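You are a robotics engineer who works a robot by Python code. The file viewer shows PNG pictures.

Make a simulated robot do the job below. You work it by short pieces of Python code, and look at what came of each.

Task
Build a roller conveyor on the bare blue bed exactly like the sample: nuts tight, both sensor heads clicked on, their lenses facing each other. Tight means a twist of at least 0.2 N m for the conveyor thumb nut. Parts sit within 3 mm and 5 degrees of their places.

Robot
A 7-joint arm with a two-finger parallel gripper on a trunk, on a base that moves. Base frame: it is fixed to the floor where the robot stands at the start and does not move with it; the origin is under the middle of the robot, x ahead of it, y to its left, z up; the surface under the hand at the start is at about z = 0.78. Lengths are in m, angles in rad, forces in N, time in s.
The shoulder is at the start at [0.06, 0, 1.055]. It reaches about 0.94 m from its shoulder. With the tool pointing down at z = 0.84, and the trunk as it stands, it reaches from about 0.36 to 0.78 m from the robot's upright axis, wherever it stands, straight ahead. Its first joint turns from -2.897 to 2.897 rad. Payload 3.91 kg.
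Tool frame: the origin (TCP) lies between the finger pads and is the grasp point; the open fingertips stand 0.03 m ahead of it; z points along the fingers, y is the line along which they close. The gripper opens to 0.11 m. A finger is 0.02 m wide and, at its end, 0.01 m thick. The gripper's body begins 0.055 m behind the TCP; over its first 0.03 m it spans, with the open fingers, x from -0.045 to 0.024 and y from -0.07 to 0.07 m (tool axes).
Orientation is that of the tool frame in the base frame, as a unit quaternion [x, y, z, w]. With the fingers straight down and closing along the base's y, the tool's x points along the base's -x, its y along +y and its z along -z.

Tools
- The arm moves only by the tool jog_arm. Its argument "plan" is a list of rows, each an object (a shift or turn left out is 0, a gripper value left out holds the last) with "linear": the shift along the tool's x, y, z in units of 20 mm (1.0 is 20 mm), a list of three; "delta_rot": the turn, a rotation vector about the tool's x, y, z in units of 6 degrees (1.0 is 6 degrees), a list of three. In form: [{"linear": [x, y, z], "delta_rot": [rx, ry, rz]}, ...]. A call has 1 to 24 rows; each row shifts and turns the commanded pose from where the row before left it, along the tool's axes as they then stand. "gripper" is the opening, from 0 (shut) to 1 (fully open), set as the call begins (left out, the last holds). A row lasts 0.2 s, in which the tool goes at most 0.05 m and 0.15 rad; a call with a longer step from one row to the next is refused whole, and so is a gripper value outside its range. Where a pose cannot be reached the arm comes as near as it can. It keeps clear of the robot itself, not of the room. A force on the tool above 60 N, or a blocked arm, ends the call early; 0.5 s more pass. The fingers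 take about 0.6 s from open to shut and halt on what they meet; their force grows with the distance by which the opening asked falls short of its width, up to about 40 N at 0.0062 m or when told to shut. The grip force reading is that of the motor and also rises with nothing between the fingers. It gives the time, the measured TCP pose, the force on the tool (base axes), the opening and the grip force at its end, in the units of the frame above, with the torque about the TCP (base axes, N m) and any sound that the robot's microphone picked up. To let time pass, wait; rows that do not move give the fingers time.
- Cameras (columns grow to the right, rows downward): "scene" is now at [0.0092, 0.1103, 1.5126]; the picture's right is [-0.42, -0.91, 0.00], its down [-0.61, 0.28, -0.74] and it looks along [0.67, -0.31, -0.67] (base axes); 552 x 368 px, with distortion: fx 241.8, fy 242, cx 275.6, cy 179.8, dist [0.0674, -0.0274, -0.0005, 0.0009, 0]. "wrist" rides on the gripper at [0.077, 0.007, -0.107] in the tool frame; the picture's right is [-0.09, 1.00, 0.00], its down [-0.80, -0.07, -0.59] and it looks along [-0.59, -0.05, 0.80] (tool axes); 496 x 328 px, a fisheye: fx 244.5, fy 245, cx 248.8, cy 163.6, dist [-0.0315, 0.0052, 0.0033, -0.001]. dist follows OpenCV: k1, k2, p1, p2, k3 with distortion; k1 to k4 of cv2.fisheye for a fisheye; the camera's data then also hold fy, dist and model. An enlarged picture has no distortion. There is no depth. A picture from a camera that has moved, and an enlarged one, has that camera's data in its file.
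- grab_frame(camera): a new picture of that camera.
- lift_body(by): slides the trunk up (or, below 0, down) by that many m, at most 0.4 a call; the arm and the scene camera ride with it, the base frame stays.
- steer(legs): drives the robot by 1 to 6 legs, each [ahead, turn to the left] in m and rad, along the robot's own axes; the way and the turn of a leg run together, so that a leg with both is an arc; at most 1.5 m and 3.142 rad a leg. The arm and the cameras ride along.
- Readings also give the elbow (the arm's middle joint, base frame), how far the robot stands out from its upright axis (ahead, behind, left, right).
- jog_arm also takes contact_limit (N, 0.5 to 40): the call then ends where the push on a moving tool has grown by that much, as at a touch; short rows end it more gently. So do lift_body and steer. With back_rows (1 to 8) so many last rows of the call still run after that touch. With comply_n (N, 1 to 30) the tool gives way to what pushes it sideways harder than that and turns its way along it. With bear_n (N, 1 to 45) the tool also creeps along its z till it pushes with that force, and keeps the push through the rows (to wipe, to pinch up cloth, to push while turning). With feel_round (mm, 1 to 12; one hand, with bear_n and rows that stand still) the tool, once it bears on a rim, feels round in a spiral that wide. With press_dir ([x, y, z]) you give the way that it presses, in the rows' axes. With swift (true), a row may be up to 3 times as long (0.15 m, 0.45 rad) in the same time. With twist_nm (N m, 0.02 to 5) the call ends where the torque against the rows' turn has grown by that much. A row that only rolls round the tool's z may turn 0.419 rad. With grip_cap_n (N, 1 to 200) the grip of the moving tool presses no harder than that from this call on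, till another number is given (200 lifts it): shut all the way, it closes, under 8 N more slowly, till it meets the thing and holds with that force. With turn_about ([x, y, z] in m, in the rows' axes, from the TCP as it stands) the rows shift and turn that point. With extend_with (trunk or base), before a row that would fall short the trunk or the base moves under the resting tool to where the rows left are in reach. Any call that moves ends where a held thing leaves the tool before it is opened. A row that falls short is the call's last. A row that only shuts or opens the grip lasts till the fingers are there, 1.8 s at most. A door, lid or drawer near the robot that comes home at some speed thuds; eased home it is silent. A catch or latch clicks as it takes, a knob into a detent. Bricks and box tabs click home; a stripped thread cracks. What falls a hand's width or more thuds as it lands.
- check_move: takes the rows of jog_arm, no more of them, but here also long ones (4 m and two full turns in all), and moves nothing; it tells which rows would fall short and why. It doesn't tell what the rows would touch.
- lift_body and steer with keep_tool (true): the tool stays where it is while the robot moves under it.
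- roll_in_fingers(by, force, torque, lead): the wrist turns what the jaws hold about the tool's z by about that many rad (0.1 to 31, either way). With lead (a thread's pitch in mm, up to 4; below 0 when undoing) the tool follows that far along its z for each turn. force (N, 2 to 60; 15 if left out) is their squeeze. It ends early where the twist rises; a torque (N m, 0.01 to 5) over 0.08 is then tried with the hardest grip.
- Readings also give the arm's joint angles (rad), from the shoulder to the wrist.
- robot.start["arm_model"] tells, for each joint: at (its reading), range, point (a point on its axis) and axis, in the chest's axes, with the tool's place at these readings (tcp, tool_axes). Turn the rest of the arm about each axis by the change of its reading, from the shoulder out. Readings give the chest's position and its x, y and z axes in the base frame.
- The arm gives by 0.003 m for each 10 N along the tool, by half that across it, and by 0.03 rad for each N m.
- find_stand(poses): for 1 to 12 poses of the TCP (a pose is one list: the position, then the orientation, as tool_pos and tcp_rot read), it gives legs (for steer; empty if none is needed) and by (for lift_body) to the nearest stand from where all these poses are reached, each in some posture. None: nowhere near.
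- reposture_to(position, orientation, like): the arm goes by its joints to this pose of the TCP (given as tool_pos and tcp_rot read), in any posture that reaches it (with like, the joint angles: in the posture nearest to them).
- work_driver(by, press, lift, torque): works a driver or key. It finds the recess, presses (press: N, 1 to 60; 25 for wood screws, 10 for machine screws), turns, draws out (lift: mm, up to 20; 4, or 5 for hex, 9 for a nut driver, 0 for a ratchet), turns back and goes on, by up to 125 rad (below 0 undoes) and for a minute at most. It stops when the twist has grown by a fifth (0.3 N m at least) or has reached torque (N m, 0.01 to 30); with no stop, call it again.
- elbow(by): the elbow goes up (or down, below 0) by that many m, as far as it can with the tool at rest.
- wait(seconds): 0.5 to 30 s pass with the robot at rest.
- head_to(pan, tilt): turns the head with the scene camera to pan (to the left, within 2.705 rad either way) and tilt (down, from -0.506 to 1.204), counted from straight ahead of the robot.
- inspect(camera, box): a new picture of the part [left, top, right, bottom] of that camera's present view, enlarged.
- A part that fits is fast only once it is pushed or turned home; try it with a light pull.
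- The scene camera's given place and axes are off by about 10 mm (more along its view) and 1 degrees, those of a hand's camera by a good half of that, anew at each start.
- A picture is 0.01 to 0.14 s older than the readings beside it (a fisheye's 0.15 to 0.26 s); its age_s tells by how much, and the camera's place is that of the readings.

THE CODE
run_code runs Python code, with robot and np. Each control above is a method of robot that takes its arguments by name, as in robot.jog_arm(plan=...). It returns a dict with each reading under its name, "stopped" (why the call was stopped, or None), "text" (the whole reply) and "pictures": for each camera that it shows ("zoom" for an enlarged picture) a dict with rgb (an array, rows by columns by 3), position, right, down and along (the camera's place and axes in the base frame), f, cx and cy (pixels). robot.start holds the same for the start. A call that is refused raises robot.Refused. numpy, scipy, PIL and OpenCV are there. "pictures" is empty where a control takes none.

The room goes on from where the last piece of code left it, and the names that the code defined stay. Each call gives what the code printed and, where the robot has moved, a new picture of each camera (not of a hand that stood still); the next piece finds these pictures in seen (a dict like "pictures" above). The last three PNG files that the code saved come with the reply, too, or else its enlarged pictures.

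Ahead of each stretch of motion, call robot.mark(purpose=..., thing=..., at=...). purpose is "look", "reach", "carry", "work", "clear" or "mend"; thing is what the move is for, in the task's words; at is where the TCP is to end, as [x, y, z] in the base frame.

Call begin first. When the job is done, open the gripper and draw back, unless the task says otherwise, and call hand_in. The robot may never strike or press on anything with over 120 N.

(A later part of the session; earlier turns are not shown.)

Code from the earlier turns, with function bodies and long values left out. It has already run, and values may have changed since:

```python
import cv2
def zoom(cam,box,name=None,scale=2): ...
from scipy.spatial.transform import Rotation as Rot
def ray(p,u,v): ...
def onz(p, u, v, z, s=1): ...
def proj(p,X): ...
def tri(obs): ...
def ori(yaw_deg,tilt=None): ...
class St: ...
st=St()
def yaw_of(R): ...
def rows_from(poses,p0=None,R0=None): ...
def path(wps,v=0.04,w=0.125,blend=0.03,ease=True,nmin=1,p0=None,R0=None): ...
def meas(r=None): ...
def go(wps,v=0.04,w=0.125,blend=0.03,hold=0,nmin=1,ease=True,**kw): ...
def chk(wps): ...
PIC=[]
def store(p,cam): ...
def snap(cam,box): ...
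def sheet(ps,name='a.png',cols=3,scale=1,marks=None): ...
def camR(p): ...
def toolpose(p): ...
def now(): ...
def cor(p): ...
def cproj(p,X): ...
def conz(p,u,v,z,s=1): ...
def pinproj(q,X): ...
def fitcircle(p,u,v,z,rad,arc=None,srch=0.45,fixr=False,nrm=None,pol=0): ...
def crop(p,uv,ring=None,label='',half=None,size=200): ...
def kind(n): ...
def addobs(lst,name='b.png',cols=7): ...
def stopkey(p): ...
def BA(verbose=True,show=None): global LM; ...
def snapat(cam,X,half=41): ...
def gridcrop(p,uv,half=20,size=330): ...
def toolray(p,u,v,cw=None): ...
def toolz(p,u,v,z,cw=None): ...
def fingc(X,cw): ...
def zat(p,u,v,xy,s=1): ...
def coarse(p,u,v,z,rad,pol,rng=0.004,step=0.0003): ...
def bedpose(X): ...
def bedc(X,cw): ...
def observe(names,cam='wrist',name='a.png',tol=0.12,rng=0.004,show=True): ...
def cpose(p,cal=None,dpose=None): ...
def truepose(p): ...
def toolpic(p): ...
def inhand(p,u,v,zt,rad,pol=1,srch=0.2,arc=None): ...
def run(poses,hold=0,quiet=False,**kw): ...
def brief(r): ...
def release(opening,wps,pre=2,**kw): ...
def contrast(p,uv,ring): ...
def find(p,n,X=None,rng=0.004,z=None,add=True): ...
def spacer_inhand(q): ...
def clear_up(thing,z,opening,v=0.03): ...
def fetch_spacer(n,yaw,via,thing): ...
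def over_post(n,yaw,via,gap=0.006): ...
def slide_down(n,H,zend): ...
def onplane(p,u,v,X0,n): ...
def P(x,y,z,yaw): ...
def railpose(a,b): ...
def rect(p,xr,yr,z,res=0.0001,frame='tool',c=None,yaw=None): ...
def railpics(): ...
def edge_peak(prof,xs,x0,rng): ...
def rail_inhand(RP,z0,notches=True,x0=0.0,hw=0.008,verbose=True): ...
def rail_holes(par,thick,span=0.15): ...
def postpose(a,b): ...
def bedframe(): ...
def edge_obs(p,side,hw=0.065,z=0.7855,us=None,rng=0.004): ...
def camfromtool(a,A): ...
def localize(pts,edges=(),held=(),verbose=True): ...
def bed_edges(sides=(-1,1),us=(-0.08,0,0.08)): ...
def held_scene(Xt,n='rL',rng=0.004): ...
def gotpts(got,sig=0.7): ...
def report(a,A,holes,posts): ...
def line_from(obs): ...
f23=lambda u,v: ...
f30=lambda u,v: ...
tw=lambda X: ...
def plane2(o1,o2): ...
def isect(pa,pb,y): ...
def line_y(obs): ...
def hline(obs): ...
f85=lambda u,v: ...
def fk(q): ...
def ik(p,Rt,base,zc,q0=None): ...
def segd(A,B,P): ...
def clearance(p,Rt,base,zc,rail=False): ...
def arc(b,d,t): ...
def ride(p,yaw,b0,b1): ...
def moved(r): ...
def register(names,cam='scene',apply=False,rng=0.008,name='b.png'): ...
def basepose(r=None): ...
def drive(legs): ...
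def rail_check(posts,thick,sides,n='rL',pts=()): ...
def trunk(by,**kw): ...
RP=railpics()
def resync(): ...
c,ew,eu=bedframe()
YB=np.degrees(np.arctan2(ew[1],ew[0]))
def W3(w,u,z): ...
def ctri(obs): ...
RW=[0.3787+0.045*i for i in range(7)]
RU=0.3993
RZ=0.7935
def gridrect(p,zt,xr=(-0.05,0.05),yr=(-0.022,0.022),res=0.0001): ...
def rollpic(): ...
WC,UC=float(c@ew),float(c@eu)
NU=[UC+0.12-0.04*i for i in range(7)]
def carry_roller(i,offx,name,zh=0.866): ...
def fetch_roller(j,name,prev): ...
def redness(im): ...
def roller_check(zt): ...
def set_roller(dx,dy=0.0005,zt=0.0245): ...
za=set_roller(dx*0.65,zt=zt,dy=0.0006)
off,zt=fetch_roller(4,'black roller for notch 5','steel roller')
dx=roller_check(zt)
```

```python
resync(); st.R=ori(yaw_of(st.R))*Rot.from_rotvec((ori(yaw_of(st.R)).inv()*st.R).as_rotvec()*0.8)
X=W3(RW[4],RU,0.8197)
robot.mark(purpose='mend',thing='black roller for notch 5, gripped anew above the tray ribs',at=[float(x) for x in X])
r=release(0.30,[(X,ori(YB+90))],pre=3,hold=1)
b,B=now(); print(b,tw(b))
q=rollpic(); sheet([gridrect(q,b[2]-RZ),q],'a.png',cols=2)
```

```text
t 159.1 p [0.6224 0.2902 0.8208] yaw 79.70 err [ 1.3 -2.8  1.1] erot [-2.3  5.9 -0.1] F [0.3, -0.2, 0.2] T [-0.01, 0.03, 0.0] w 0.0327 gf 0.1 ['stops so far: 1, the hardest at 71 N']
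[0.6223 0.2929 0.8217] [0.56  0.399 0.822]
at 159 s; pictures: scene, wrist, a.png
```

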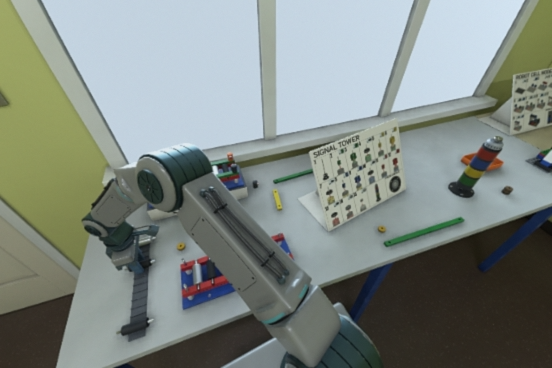

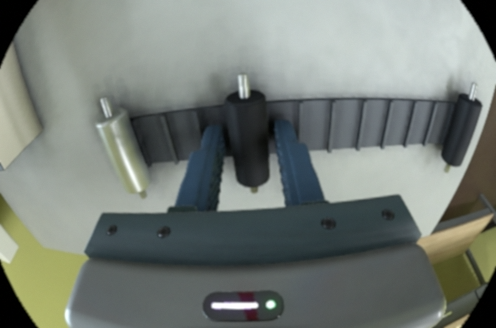

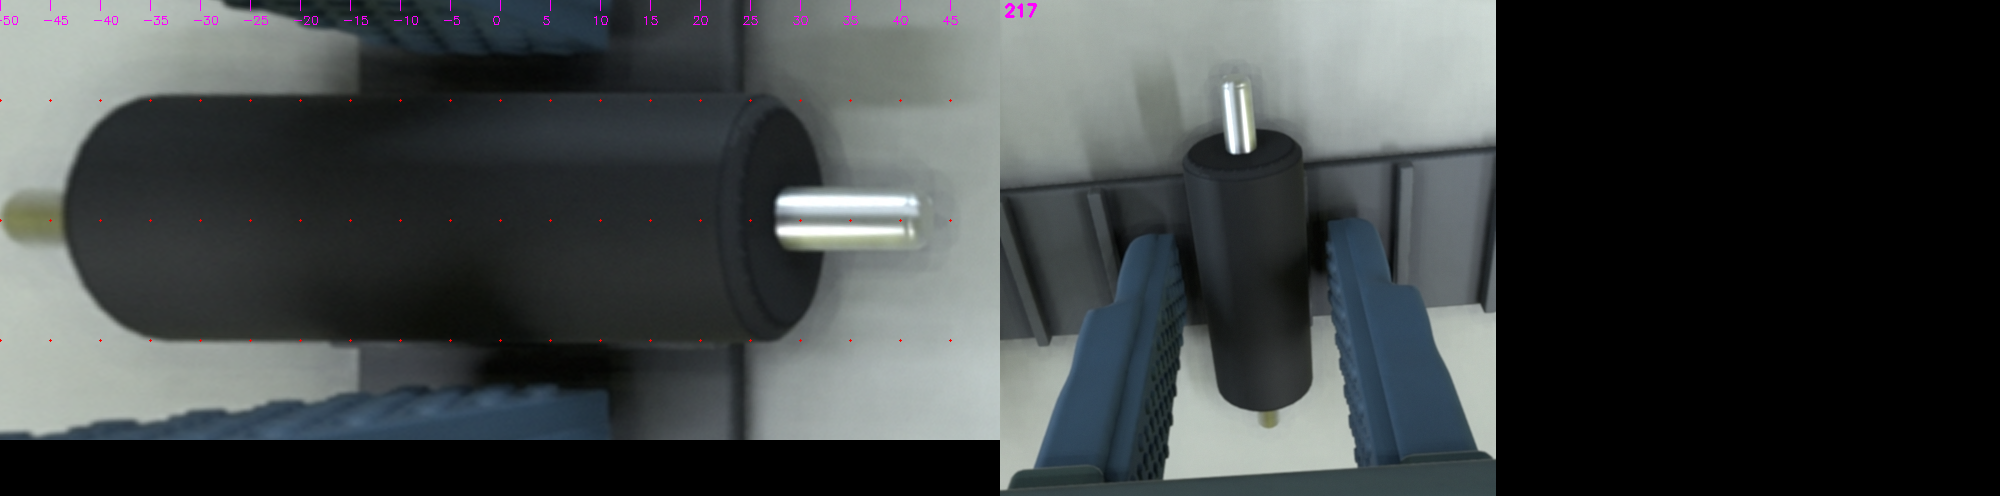

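```python
r=go([(st.p,None)],hold=2,gripper=0.0); assert 0.020<r['gripper_width']<0.0235
zt=0.0262
r=carry_roller(4,0.0010,'black roller'); assert not r['stopped']
dx=roller_check(zt); print(dx)
```

```text
t 160.1 p [0.6222 0.2905 0.8209] yaw 79.70 err [ 1.1 -2.5  1.2] erot [-3.6  7.4 -0.1] F [-0.9, 0.4, 0.6] T [-0.01, 0.02, -0.03] w 0.0226 gf 39.7 ['mean force: [-0.96, 0.29, 0.68]', 'stops so far: 1, the hardest at 71 N']
t 164.3 p [ 0.456  -0.0128  0.8674] yaw -10.10 err [1.9 0.2 1.4] erot [-5.4  6.5  3.4] F [-0.7, 0.3, -0.3] T [0.01, 0.02, 0.02] w 0.0226 gf 39.9 ['mean force: [0.44, 0.19, -0.6]', 'stops so far: 1, the hardest at 71 N']
axle tip 44.3 rail inner edge 32.9
0.0010000000000000703
at 164 s; pictures: scene, wrist, a.png
```

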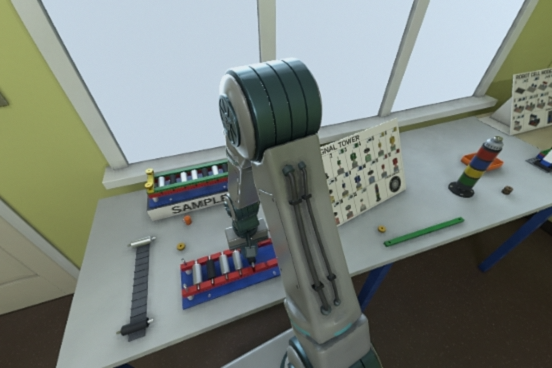

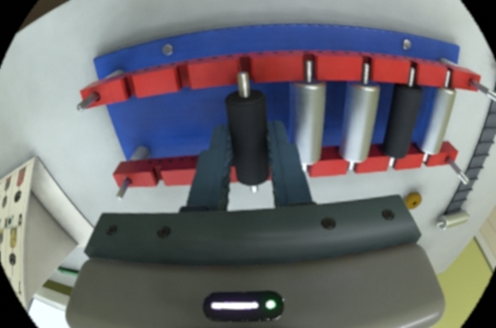

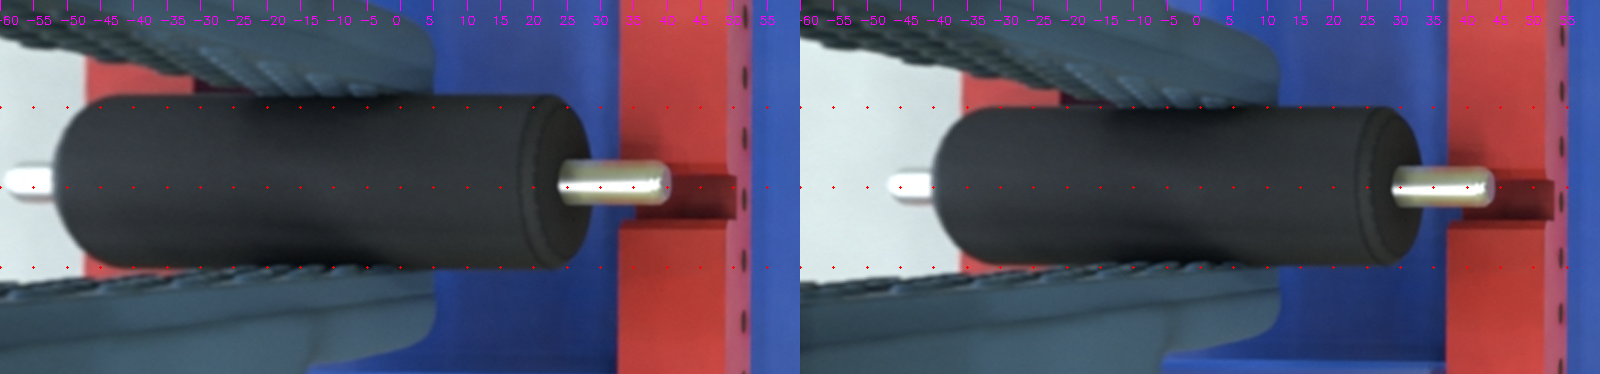

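```python
def learn(g=0.3):
    p,R=meas(); b,B=now(); e=((R*st.R.inv()).as_rotvec()+(B*st.R.inv()).as_rotvec())/2
    st.p=st.p+g*((p+b)/2-st.p); st.R=Rot.from_rotvec(g*e)*st.R
st.R=Rot.from_rotvec([-0.0033,0.0058,0.0012])*st.R; st.p=st.p+[0.001,-0.0004,0.001]
def set_roller(dx,dy=0.0005,zt=0.0245):
    xy=st.p[:2]+st.R.apply([0.85*dx,dy,0])[:2]
    r=go([(np.r_[xy,0.860],ori(YB-0.1)),(np.r_[xy,0.840],None)],v=0.005,blend=0,ease=False,contact_limit=4)
    z=(now()[0][2]+meas()[0][2])/2; print('axle z',z-zt); q=snap('wrist',[160,30,335,215]); sheet([q],'b.png'); return z-zt
def fetch_roller(j,name,prev):
    robot.mark(purpose='clear',thing=prev,at=[float(st.p[0]),float(st.p[1]),0.89])
    release(0.26,[(np.r_[st.p[:2],0.885],None)],v=0.03,quiet=True); learn(0.2)
    X=W3(RW[j],RU,0.8195); robot.mark(purpose='reach',thing=name,at=[float(x) for x in X]); p0=st.p.copy()
    ps=path([(np.r_[p0[:2]*0.9+X[:2]*0.1,0.915],ori(YB+10)),(np.r_[X[:2],0.91],ori(YB+90)),(np.r_[X[:2],0.845],None)],v=0.035,w=0.135,blend=0.025)
    ps+=path([(X,None)],v=0.008,ease=False,p0=ps[-1][0],R0=ps[-1][1])
    r=run(ps,gripper=0.30); assert not r['stopped'] and np.abs(r['ft_force']).max()<3
    z=(now()[0][2]+meas()[0][2])/2; dz=0 if 0.818<z<0.8212 else 0.8195-z; learn(0.2); print('z',z,'fix',dz)
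    if dz: go([(st.p+[0,0,0.8*dz],None)],quiet=True)
    r=go([(st.p,None)],hold=2,gripper=0.0); assert 0.020<r['gripper_width']<0.0235
    b,B=now(); m=(b+meas()[0])/2; off=float(m@eu-RU); print('grip offset by reading',off,'z',m[2]-RZ); return off,m[2]-RZ
za=set_roller(dx*0.7,zt=zt,dy=0.0012)
assert za<0.8245
off,zt=fetch_roller(6,'steel roller for notch 6','black roller')
r=carry_roller(5,0.002,'steel roller'); assert not r['stopped']
dx=roller_check(zt); print(dx)
```

```text
t 165.8 p [ 0.4555 -0.011   0.8551] yaw -10.21 err [0.8 1.1 0.1] erot [-1.8  2.2  3.2] F [-0.4, -0.5, -0.5] T [-0.04, 0.01, 0.0] w 0.0226 gf 40.5 ['stops so far: 1, the hardest at 71 N', "stopped in row 5: the force on the tool changed by as much as was asked; the commanded pose now lies on the row's line, as far along as the tool got"]
axle z 0.8288348672723054
Traceback (most recent call last):
  File "code72", line 22, in <module>
    assert za<0.8245
           ^^^^^^^^^
AssertionError
at 166 s; pictures: scene, wrist, b.png
```

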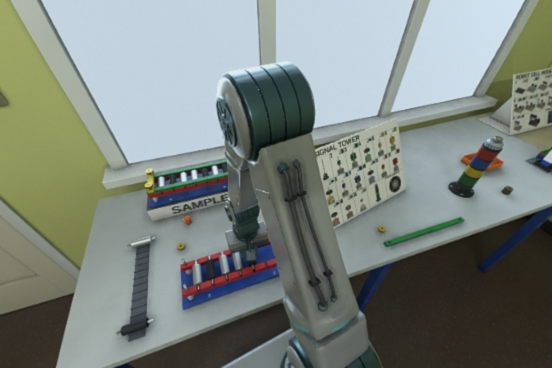

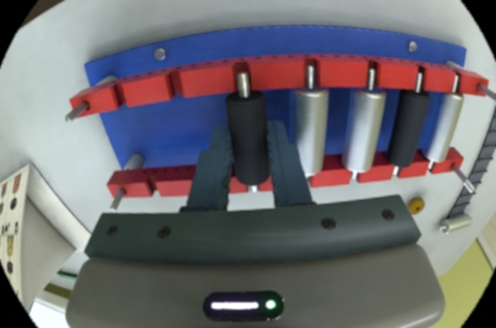

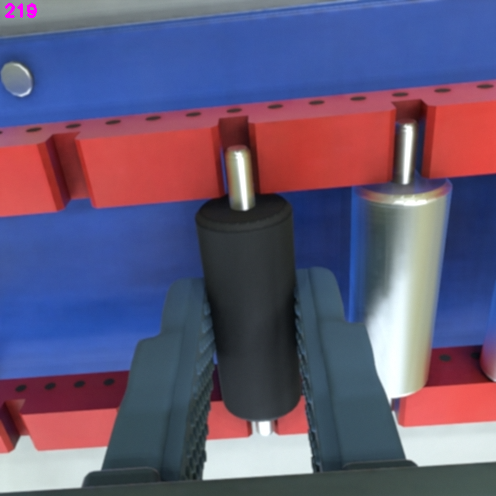

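```python
q=PIC[219]; zr=0.855-0.828
sheet([gridrect(q,zr,(-0.06,0.06),(-0.028,0.028),0.0001)],'a.png',cols=1)
```

```text
at 166 s; pictures: a.png
```

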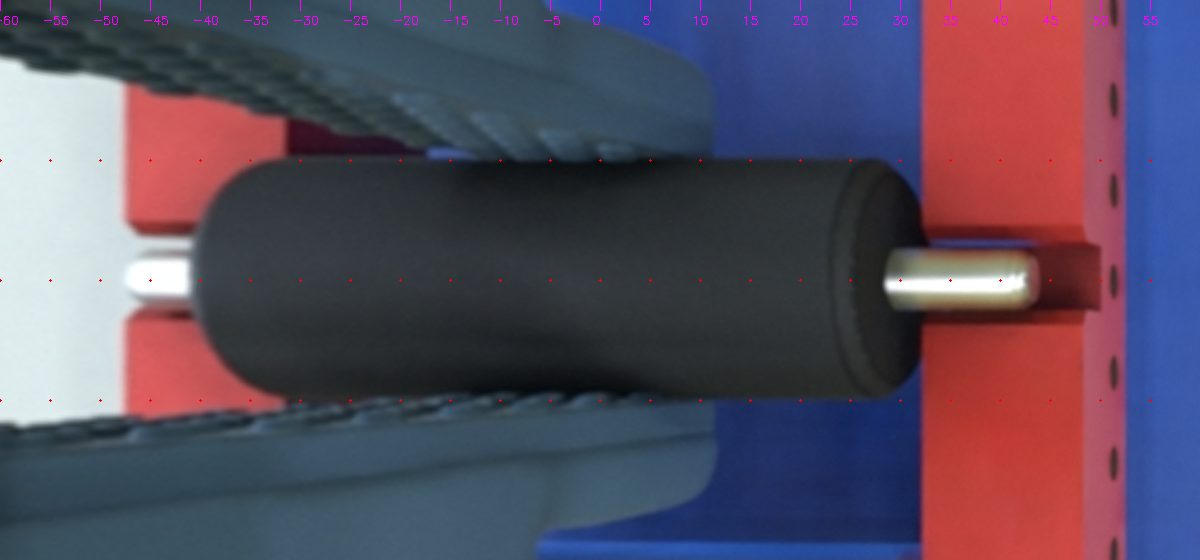

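```python
xy=st.p[:2]+st.R.apply([0.0005,-0.0008,0])[:2]
r=go([(np.r_[xy,0.854],None),(np.r_[xy,0.843],None)],v=0.003,blend=0,ease=False,contact_limit=5)
za=(now()[0][2]+meas()[0][2])/2-zt; print(za); q=snap('wrist',[160,30,335,215]); sheet([q],'b.png')
assert za<0.8245
off,zt=fetch_roller(6,'steel roller for notch 6','black roller')
r=carry_roller(5,0.002,'steel roller'); assert not r['stopped']
dx=roller_check(zt); print(dx)
```

```text
t 167.2 p [ 0.4546 -0.0139  0.8504] yaw -10.33 err [ 0.5 -1.1 -0.3] erot [-1.8  2.2  1.2] F [0.1, 0.9, 0.7] T [0.04, 0.07, 0.0] w 0.0226 gf 39.5 ['stops so far: 1, the hardest at 71 N', "stopped in row 4: the force on the tool changed by as much as was asked; the commanded pose now lies on the row's line, as far along as the tool got"]
0.8245472480461178
Traceback (most recent call last):
  File "code74", line 5, in <module>
    assert za<0.8245
           ^^^^^^^^^
AssertionError
at 167 s; pictures: scene, wrist, b.png
```

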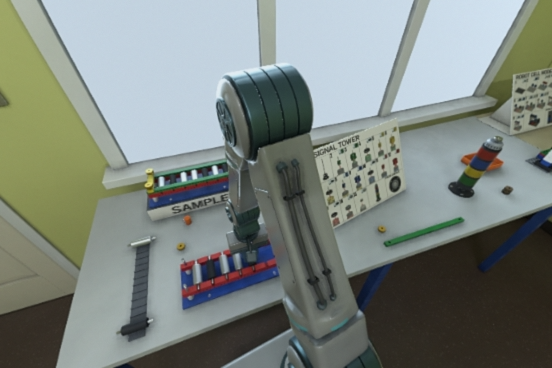

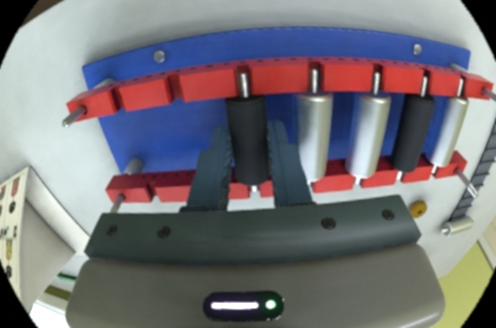

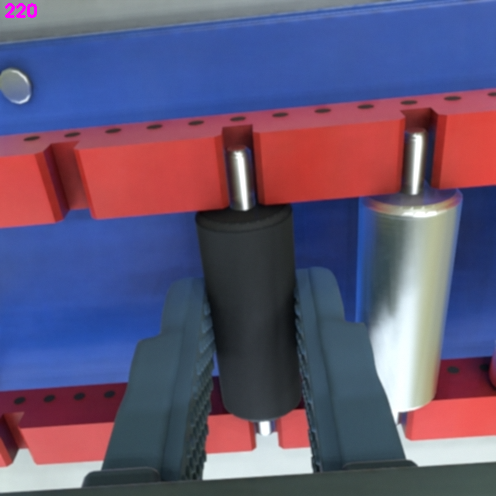

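```python
off,zt=fetch_roller(6,'steel roller for notch 6','black roller')
r=carry_roller(5,0.002,'steel roller'); assert not r['stopped']
dx=roller_check(zt); print(dx)
```

```text
t 172.7 p [0.7099 0.2774 0.817 ] yaw 79.61 err [ 0.3  0.5 -2.5] erot [ 1.5  1.3 -1.6] F [-0.7, 0.5, 0.0] T [0.01, 0.02, 0.01] w 0.0337 gf 0.1 ['stops so far: 1, the hardest at 71 N']
z 0.8178694898899598 fix 0.0016305101100402286
t 174.2 p [0.7087 0.2775 0.819 ] yaw 79.61 err [-0.9  0.6 -1.5] erot [ 1.4  1.  -1.4] F [-1.1, -0.1, -0.1] T [0.03, 0.05, -0.01] w 0.0226 gf 39.9 ['mean force: [0.22, 0.36, 0.36]', 'stops so far: 1, the hardest at 71 N']
grip offset by reading 6.661919523648363e-05 z 0.025729561192249673
t 176.0 p [0.6482 0.2042 0.9254] yaw 58.67 err [0. 0. 0.] erot [0. 0. 0.] F [0.9, -0.5, 0.0] T [-0.01, 0.01, -0.01] w 0.0001 gf 27.6 ['heard: thud', 'stops so far: 1, the hardest at 71 N', 'stopped in row 7: the held thing left the tool; the commanded pose is now the measured one']
Traceback (most recent call last):
  File "code75", line 3, in <module>
    r=carry_roller(5,0.002,'steel roller'); assert not r['stopped']
                                                   ^^^^^^^^^^^^^^^^
AssertionError
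at 176 s; pictures: scene, wrist
```

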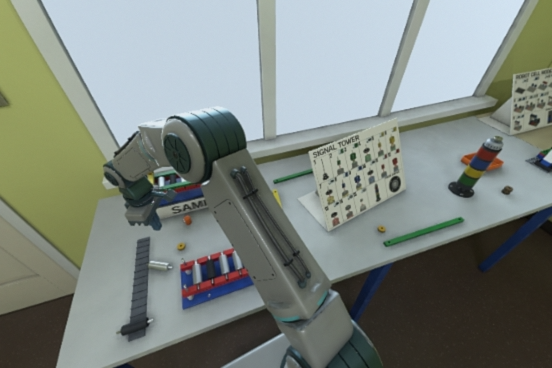

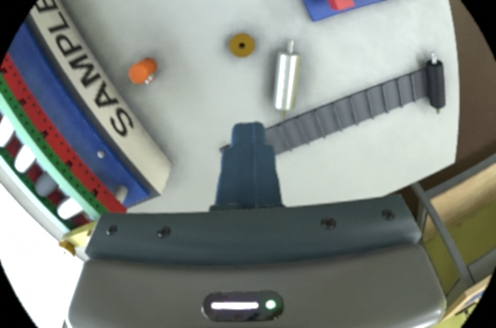

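```python
resync()
def wrect(p,wr,ur,z,res=0.0002):
    im,xs,ys=rect(p,wr,ur,z,res=res,frame='world',c=np.zeros(3),yaw=YB); im=im.copy()
    for x in np.arange(np.ceil(wr[0]*100)/100,wr[1],0.01):
        i=int(round((x-wr[0])/res)); cv2.line(im,(i,0),(i,8),(255,0,255),1); cv2.putText(im,'%d'%round(x*1000),(i-12,20),0,0.38,(255,0,255),1)
    for y in np.arange(np.ceil(ur[0]*100)/100,ur[1],0.01):
        j=int(round((y-ur[0])/res)); cv2.line(im,(0,j),(8,j),(255,0,255),1); cv2.putText(im,'%d'%round(y*1000),(10,j+4),0,0.38,(255,0,255),1)
    return im
q1=snap('wrist',[215,15,335,135]); s1=snap('scene',[120,235,212,296])
r=robot.wait(seconds=1.0); st.last=r
q2=snap('wrist',[215,15,335,135]); s2=snap('scene',[120,235,212,296])
sheet([wrect(p,(0.46,0.62),(0.25,0.40),0.7905,0.00025) for p in (q1,q2,s1,s2)],'a.png',cols=2)
```

```text
at 177 s; pictures: scene, wrist, a.png
```

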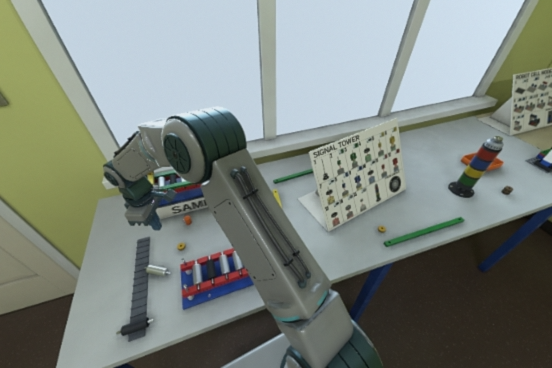

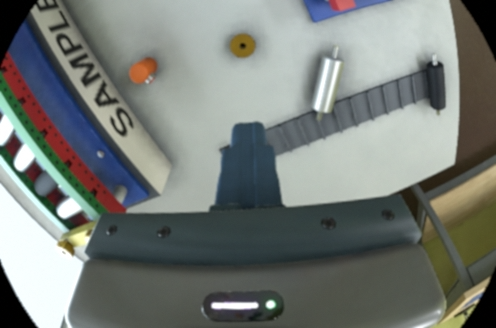

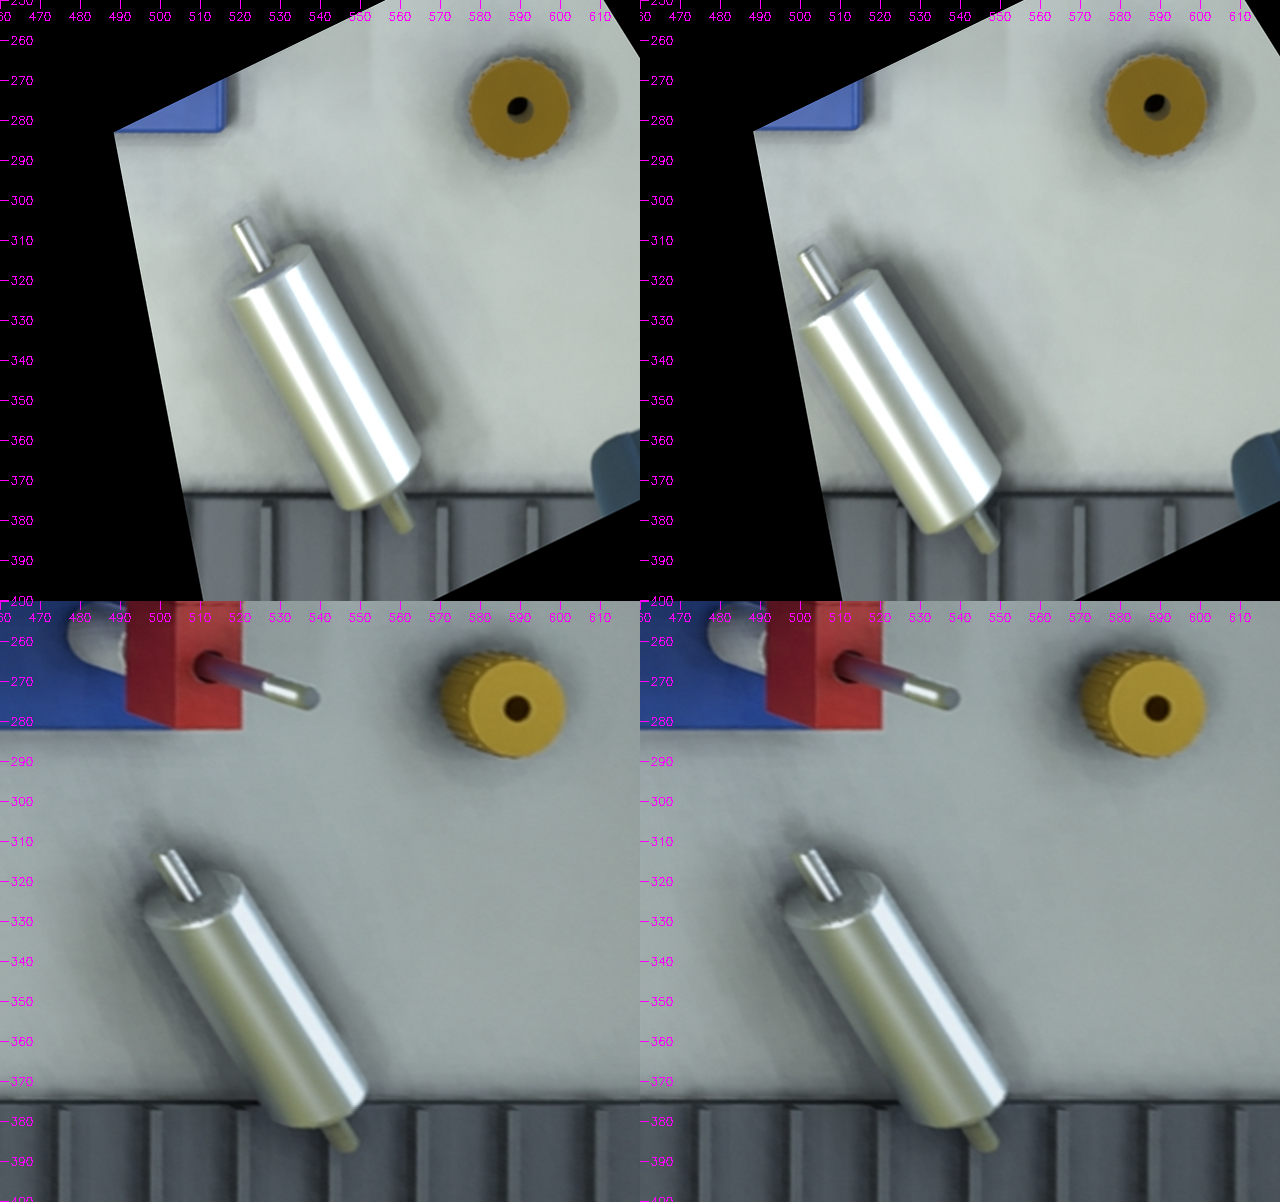

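```python
X=W3(0.5244,0.3498,0.8125); yr=YB+58.8
robot.mark(purpose='mend',thing='fallen steel roller for notch 6',at=[float(x) for x in X])
r=go([(np.r_[X[:2],0.90],ori(yr)),(np.r_[X[:2],0.85],None)],gripper=0.33,hold=2,v=0.03); learn(0.4)
q=rollpic(); b,B=now(); sheet([gridrect(q,b[2]-0.7905),q],'a.png',cols=2)
```

```text
t 179.1 p [0.5774 0.2489 0.8506] yaw 48.67 err [-1.1 -1.5  0.6] erot [ 4.5 -0.2  2.9] F [-0.4, 0.4, 0.3] T [0.03, 0.01, -0.02] w 0.0358 gf 0.1 ['mean force: [0.34, -0.24, -0.3]', 'stops so far: 1, the hardest at 71 N']
at 179 s; pictures: scene, wrist, a.png
```

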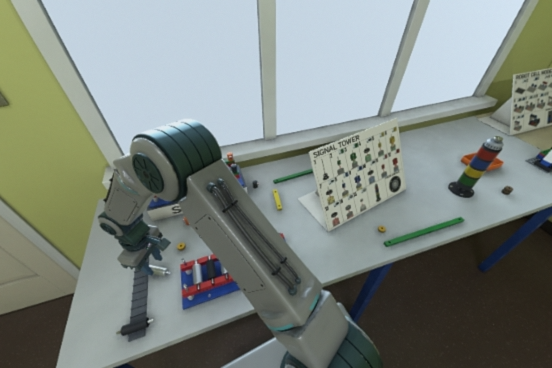

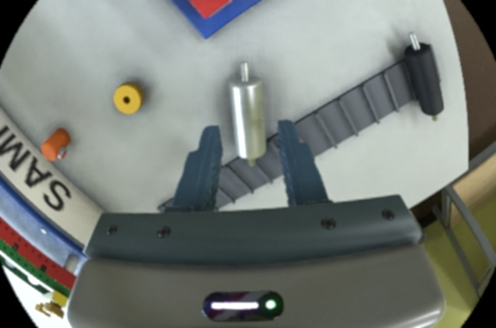

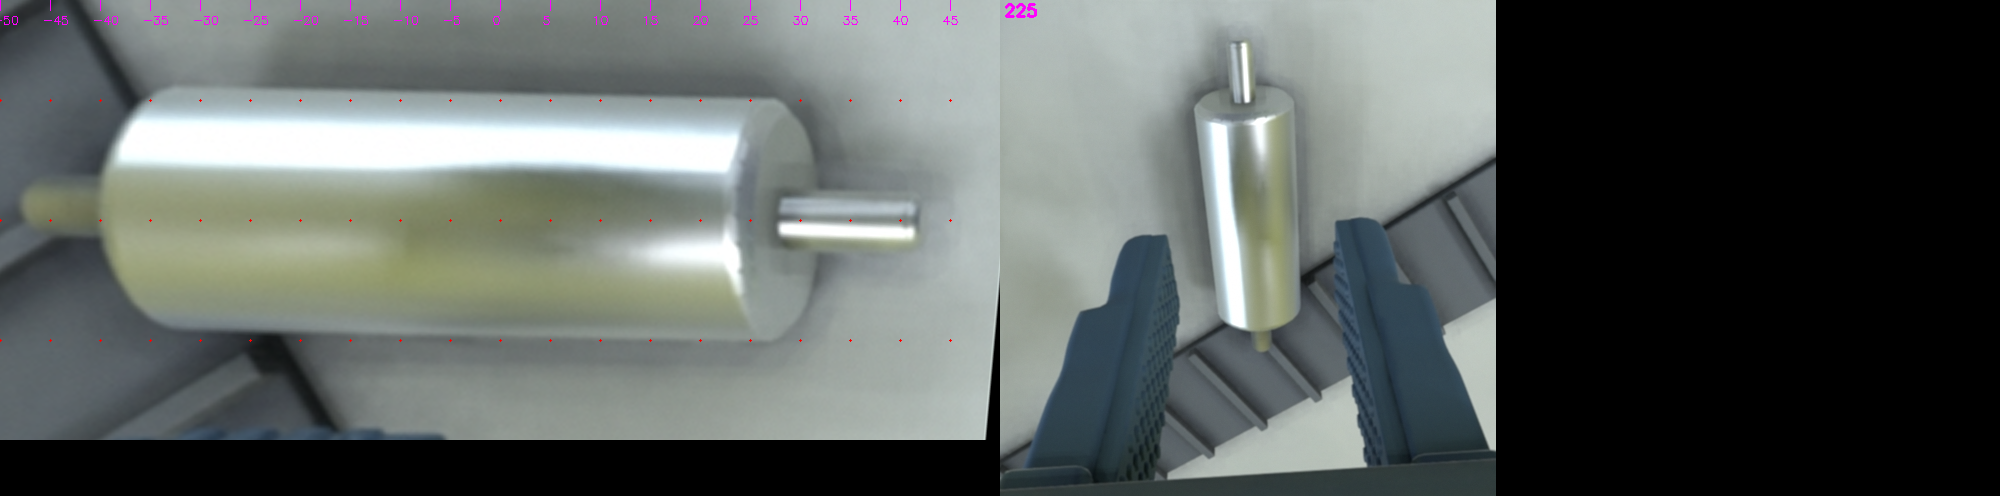

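```python
xy=st.p[:2]+st.R.apply([-0.002,-0.0006,0])[:2]
ps=path([(np.r_[xy,0.832],ori(yr-1.0))],v=0.015,ease=False)
ps+=path([(np.r_[xy,0.8125],None)],v=0.007,ease=False,p0=ps[-1][0],R0=ps[-1][1])
r=run(ps); assert not r['stopped'] and np.abs(r['ft_force']).max()<3
r=go([(st.p,None)],hold=3,gripper=0.0,grip_cap_n=28); assert 0.020<r['gripper_width']<0.0238
zt=(now()[0][2]+meas()[0][2])/2-0.7905; print(zt)
def carry_roller(i,offx,name,zh=0.866):
    X=W3(WC+offx,NU[i],0.847); robot.mark(purpose='carry',thing=name+' into notch %d'%(i+1),at=[float(x) for x in X]); y0=yaw_of(st.R)
    ps=path([(np.r_[st.p[:2],0.87],None),(np.r_[st.p[:2]*0.9+X[:2]*0.1,0.925],ori(y0-10)),(np.r_[X[:2],0.925],ori(YB-0.1)),(np.r_[X[:2],zh+0.02],None)],v=0.03,w=0.125,blend=0.025)
    ps+=path([(np.r_[X[:2],zh],None)],v=0.008,ease=False,p0=ps[-1][0],R0=ps[-1][1])
    return run(ps,hold=2)
r=carry_roller(5,0.001,'steel roller',zh=0.864); assert not r['stopped']
dx=roller_check(zt); print(dx)
```

```text
t 180.5 p [0.5794 0.2503 0.8129] yaw 47.65 err [-0.3 -0.6  0.4] erot [6.3 0.6 2.5] F [-0.4, 0.4, -0.1] T [0.05, -0.01, -0.01] w 0.0358 gf 0.0 ['stops so far: 1, the hardest at 71 N']
t 181.8 p [0.5795 0.2506 0.8126] yaw 47.65 err [-0.2 -0.3  0.1] erot [ 4.5 -0.2  2.5] F [-0.5, -1.3, -0.3] T [0.02, 0.0, -0.02] w 0.0231 gf 23.6 ['mean force: [-0.02, -0.23, 0.6]', 'stops so far: 1, the hardest at 71 N']
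0.021611174265665056
t 186.1 p [ 0.447  -0.0528  0.8638] yaw -10.44 err [ 0.  -0.5 -0.2] erot [ 1.8 -2.2 -0.8] F [-0.1, 0.6, -0.4] T [0.0, 0.0, 0.0] w 0.0231 gf 24.2 ['mean force: [-0.03, -0.29, -0.63]', 'stops so far: 1, the hardest at 71 N']
axle tip 46.3 rail inner edge 30.7
-0.0031999999999999043
at 186 s; pictures: scene, wrist, a.png
```

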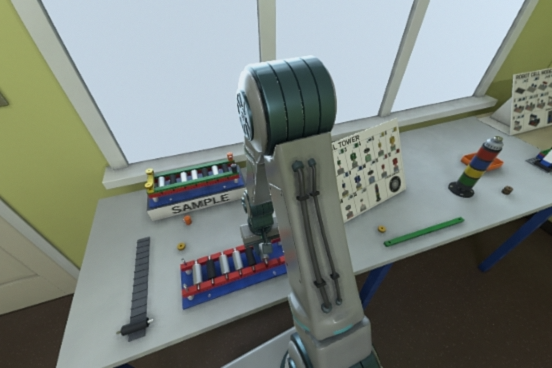

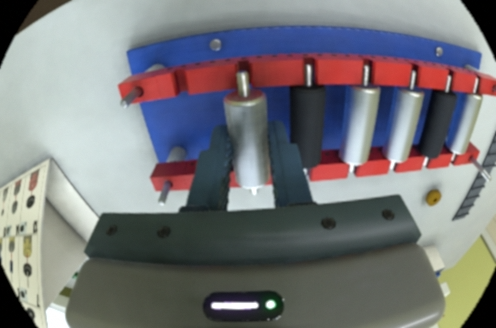

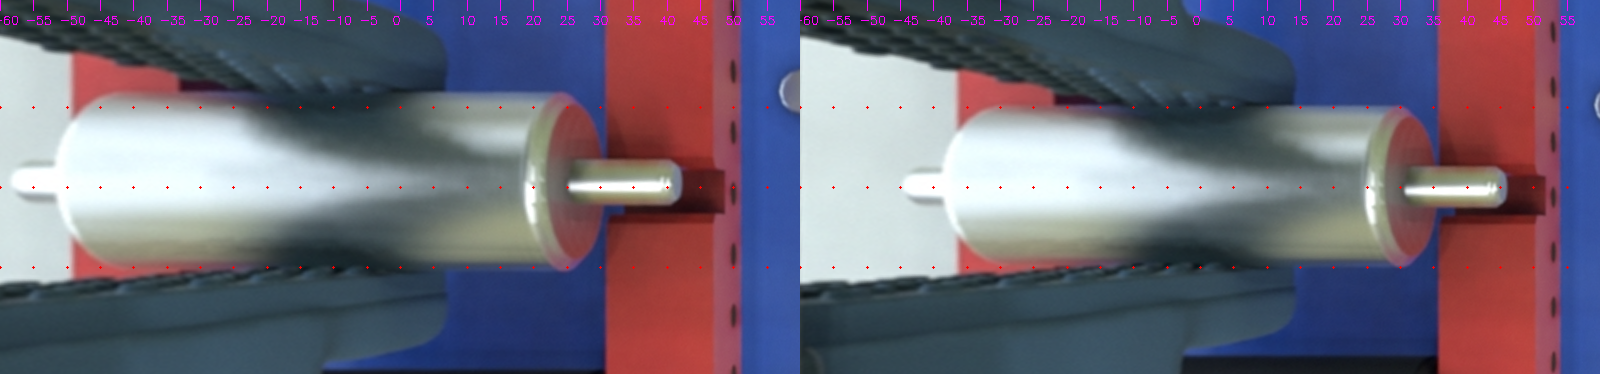

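```python
za=set_roller(dx*0.65,zt=zt,dy=0.0003)
assert za<0.825
robot.mark(purpose='clear',thing='steel roller',at=[float(st.p[0]),float(st.p[1]),0.89])
release(0.26,[(np.r_[st.p[:2],0.885],None)],v=0.03); learn(0.2)
X=W3(RW[0],RU,0.8183); robot.mark(purpose='reach',thing='black roller for notch 7',at=[float(x) for x in X]); p0=st.p.copy()
ps=path([(np.r_[p0[:2]*0.9+X[:2]*0.1,0.915],ori(YB+10)),(np.r_[X[:2],0.91],ori(YB+90)),(np.r_[X[:2],0.845],None)],v=0.035,w=0.135,blend=0.025)
ps+=path([(X,None)],v=0.008,ease=False,p0=ps[-1][0],R0=ps[-1][1])
r=run(ps,gripper=0.30,hold=1); print(now()[0])
q=rollpic(); sheet([gridrect(q,0.025),gridrect(PIC[207],0.025)],'a.png',cols=1)
```

```text
t 187.8 p [ 0.4502 -0.0522  0.847 ] yaw -10.44 err [1.5 0.1 0.5] erot [ 1.6 -4.2 -0.8] F [-0.4, -0.3, 0.8] T [-0.05, 0.0, 0.03] w 0.0231 gf 23.8 ['stops so far: 1, the hardest at 71 N', "stopped in row 5: the force on the tool changed by as much as was asked; the commanded pose now lies on the row's line, as far along as the tool got"]
axle z 0.8249187415113619
t 189.3 p [ 0.4491 -0.0496  0.8837] yaw -10.44 err [ 0.4  2.7 -1.3] erot [ 1.6 -4.2 -0.8] F [-0.1, -0.7, -0.3] T [0.01, -0.04, -0.01] w 0.0289 gf 0.1 ['stops so far: 1, the hardest at 71 N']
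t 193.5 p [0.4447 0.3247 0.8154] yaw 79.93 err [ 0.7 -0.5 -2.9] erot [3.1 2.6 4. ] F [0.0, -0.2, 0.9] T [0.0, 0.02, -0.03] w 0.0327 gf 0.0 ['stops so far: 1, the hardest at 71 N']
[0.4444 0.3242 0.8145]
at 193 s; pictures: scene, wrist, b.png, a.png
```

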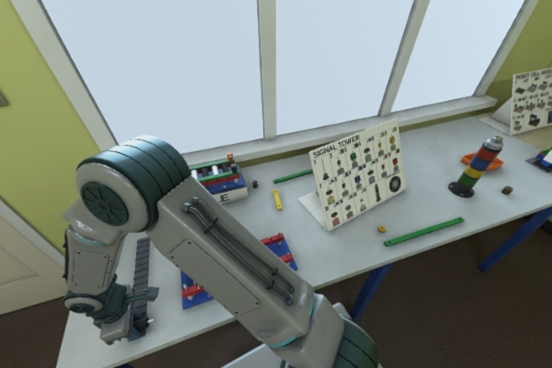

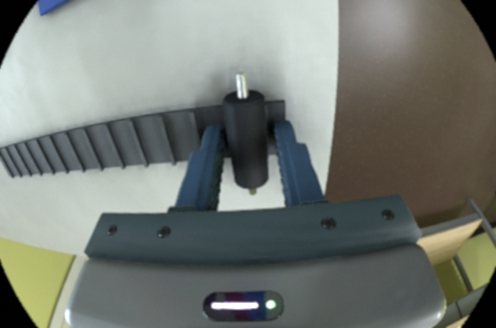

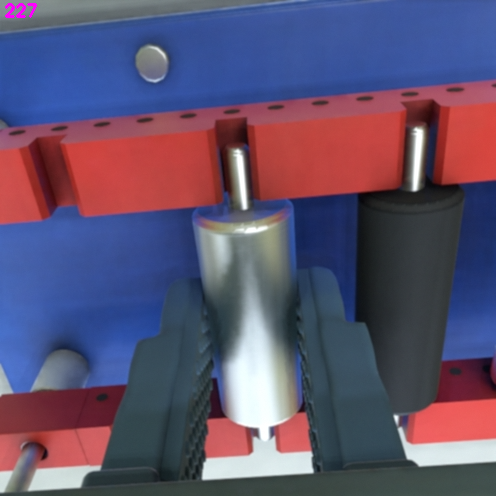

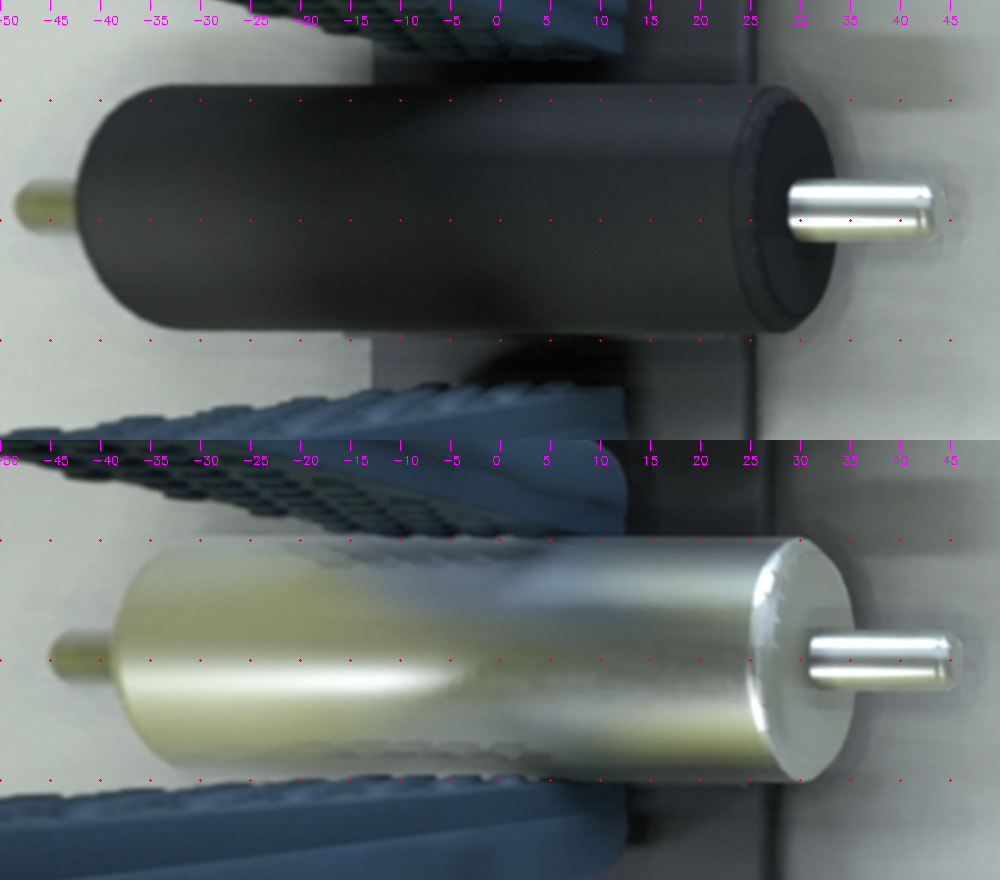

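```python
r=go([(st.p+[0,0,0.0018]+st.R.apply([-0.0005,-0.0008,0]),None)],hold=2); print(now()[0])
q=rollpic(); sheet([gridrect(q,0.025)],'a.png',cols=1)
```

```text
t 194.1 p [0.4464 0.3255 0.8181] yaw 79.77 err [ 1.6 -0.  -2. ] erot [0.  0.  1.2] F [-0.6, 0.2, -0.4] T [0.0, 0.04, 0.02] w 0.0327 gf 0.1 ['mean force: [-0.03, -0.61, -0.04]', 'stops so far: 1, the hardest at 71 N']
[0.4461 0.3258 0.8175]
at 194 s; pictures: scene, wrist, a.png
```

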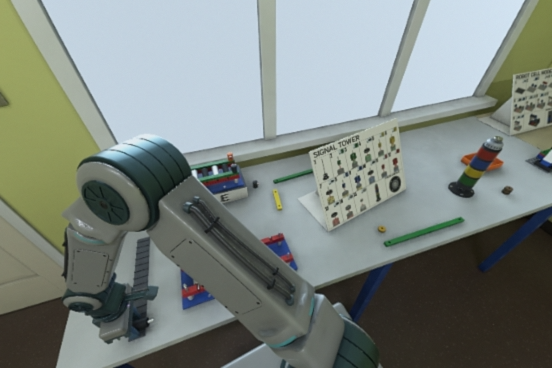

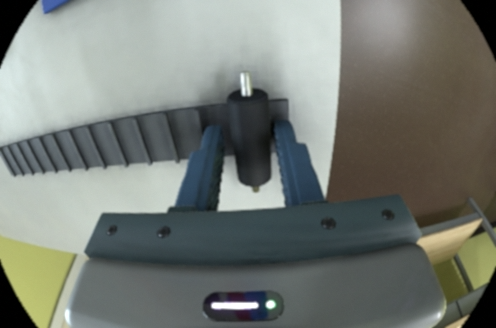

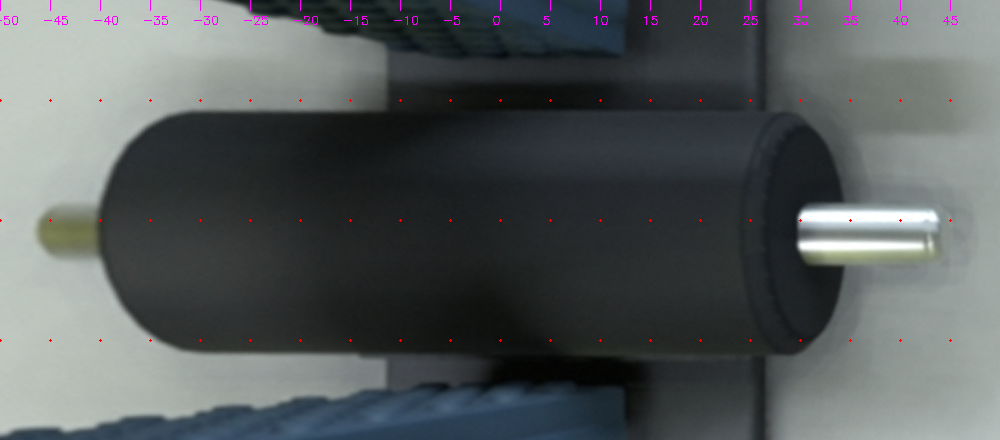

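```python
learn(0.3)
r=go([(st.p+st.R.apply([0,0.0005,0]),None)],hold=3,gripper=0.0,grip_cap_n=22); assert 0.020<r['gripper_width']<0.0241
zt=0.0247
r=carry_roller(6,0.002,'black roller'); assert not r['stopped']
dx=roller_check(zt); print(dx)
```

```text
t 195.5 p [0.4437 0.325  0.8194] yaw 79.77 err [-1.1 -0.7 -0. ] erot [-0.3 -0.1  0.7] F [-0.4, -0.2, 0.6] T [0.03, 0.05, 0.01] w 0.023 gf 19.1 ['mean force: [-0.25, -0.33, 0.31]', 'stops so far: 1, the hardest at 71 N']
t 200.6 p [ 0.4406 -0.092   0.8633] yaw -10.33 err [-0.2 -0.2 -2.7] erot [-2.   0.2  1.2] F [-0.1, -0.8, -0.2] T [-0.03, 0.02, 0.02] w 0.023 gf 19.0 ['mean force: [-0.3, -0.02, -0.29]', 'stops so far: 1, the hardest at 71 N']
axle tip 45.8 rail inner edge 31.9
-0.0014999999999999111
at 201 s; pictures: scene, wrist, a.png
```

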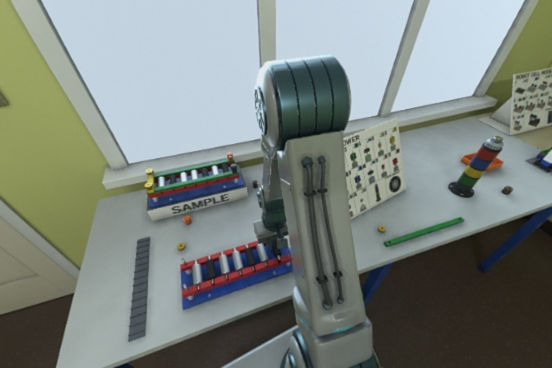

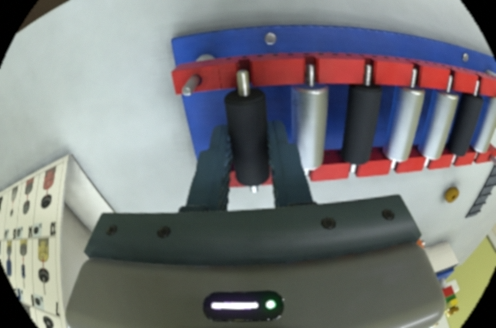

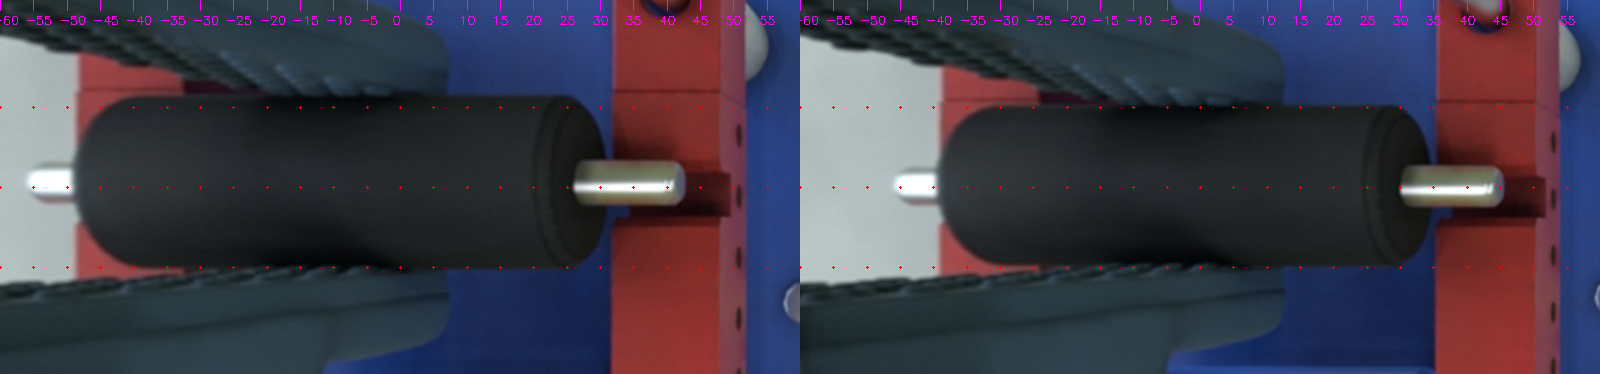

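```python
za=set_roller(dx*0.6,zt=zt,dy=0.0006)
assert za<0.825
robot.mark(purpose='clear',thing='black roller',at=[float(st.p[0]),float(st.p[1]),0.89])
release(0.26,[(np.r_[st.p[:2],0.895],None)],v=0.03,); learn(0.3)
qa=snap('wrist',[150,10,496,200]); sheet([qa],'c.png',scale=1.5)
gc,gy=railpose('g1L','g1R'); X=gc+0.02*np.array([np.cos(np.radians(gy)),np.sin(np.radians(gy)),0]); print(gc,gy)
robot.mark(purpose='reach',thing='first green rail',at=[float(X[0]),float(X[1]),0.8135])
ps=path([([0.40,-0.18,0.925],ori(-28)),([0.31,-0.42,0.92],ori(-78)),(np.r_[X[:2],0.89],ori(gy-180)),(np.r_[X[:2],0.85],None)],v=0.04,blend=0.05)
print(min(min(v for k,v in clearance(p_,R_,basepose(),1.055).items() if k not in('e','q4')) for p_,R_ in ps[::2]),robot.check_move(plan=rows_from(ps))['text'])
r=run(ps,hold=2,gripper=0.30); learn(0.3)
RP=railpics(); b,B=now()
sheet([gridrect(p,b[2]-0.7905,(-0.06,0.08),(-0.014,0.014),0.00012) for p in RP],'a.png',cols=1)
```

```text
t 202.1 p [ 0.4422 -0.0932  0.8539] yaw -10.21 err [ 0.6 -1.8  0.4] erot [ 2.  -0.2  3.2] F [0.4, 1.3, 0.2] T [0.01, -0.09, 0.01] w 0.023 gf 19.8 ['stops so far: 1, the hardest at 71 N', "stopped in row 5: the force on the tool changed by as much as was asked; the commanded pose now lies on the row's line, as far along as the tool got"]
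axle z 0.8288197183228176
Traceback (most recent call last):
  File "code82", line 3, in <module>
    assert za<0.825
           ^^^^^^^^
AssertionError
at 202 s; pictures: scene, wrist, b.png
```

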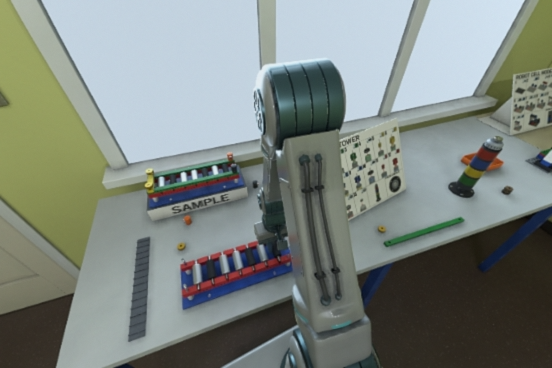

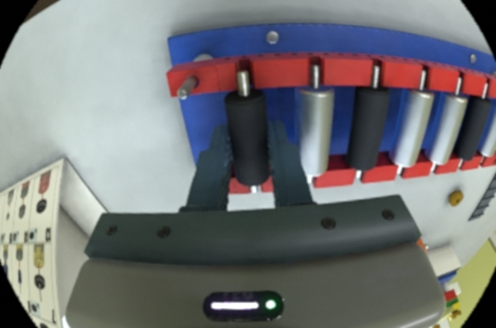

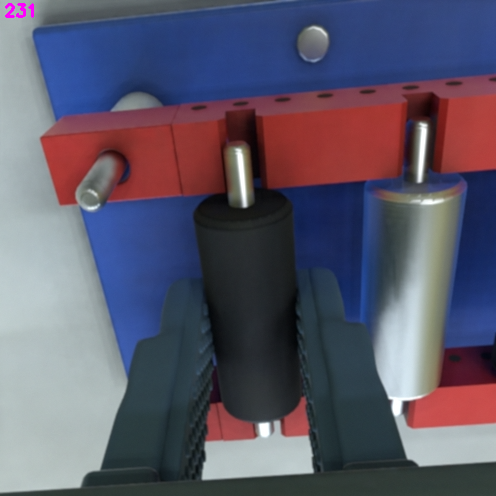

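```python
xy=st.p[:2]+st.R.apply([0.0003,0.0011,0])[:2]
r=go([(np.r_[xy,0.8525],None),(np.r_[xy,0.841],None)],v=0.003,blend=0,ease=False,contact_limit=5)
za=(now()[0][2]+meas()[0][2])/2-zt; print(za); q=snap('wrist',[160,30,335,215]); sheet([q],'b.png')
```

```text
t 203.5 p [ 0.442  -0.0924  0.8481] yaw -10.33 err [ 0.5 -2.1  0.5] erot [-2.   0.2  1.2] F [0.1, -0.1, 0.6] T [-0.03, -0.01, -0.05] w 0.023 gf 19.3 ['stops so far: 1, the hardest at 71 N', "stopped in row 5: the force on the tool changed by as much as was asked; the commanded pose now lies on the row's line, as far along as the tool got"]
0.8229174637779089
at 204 s; pictures: scene, wrist, b.png
```

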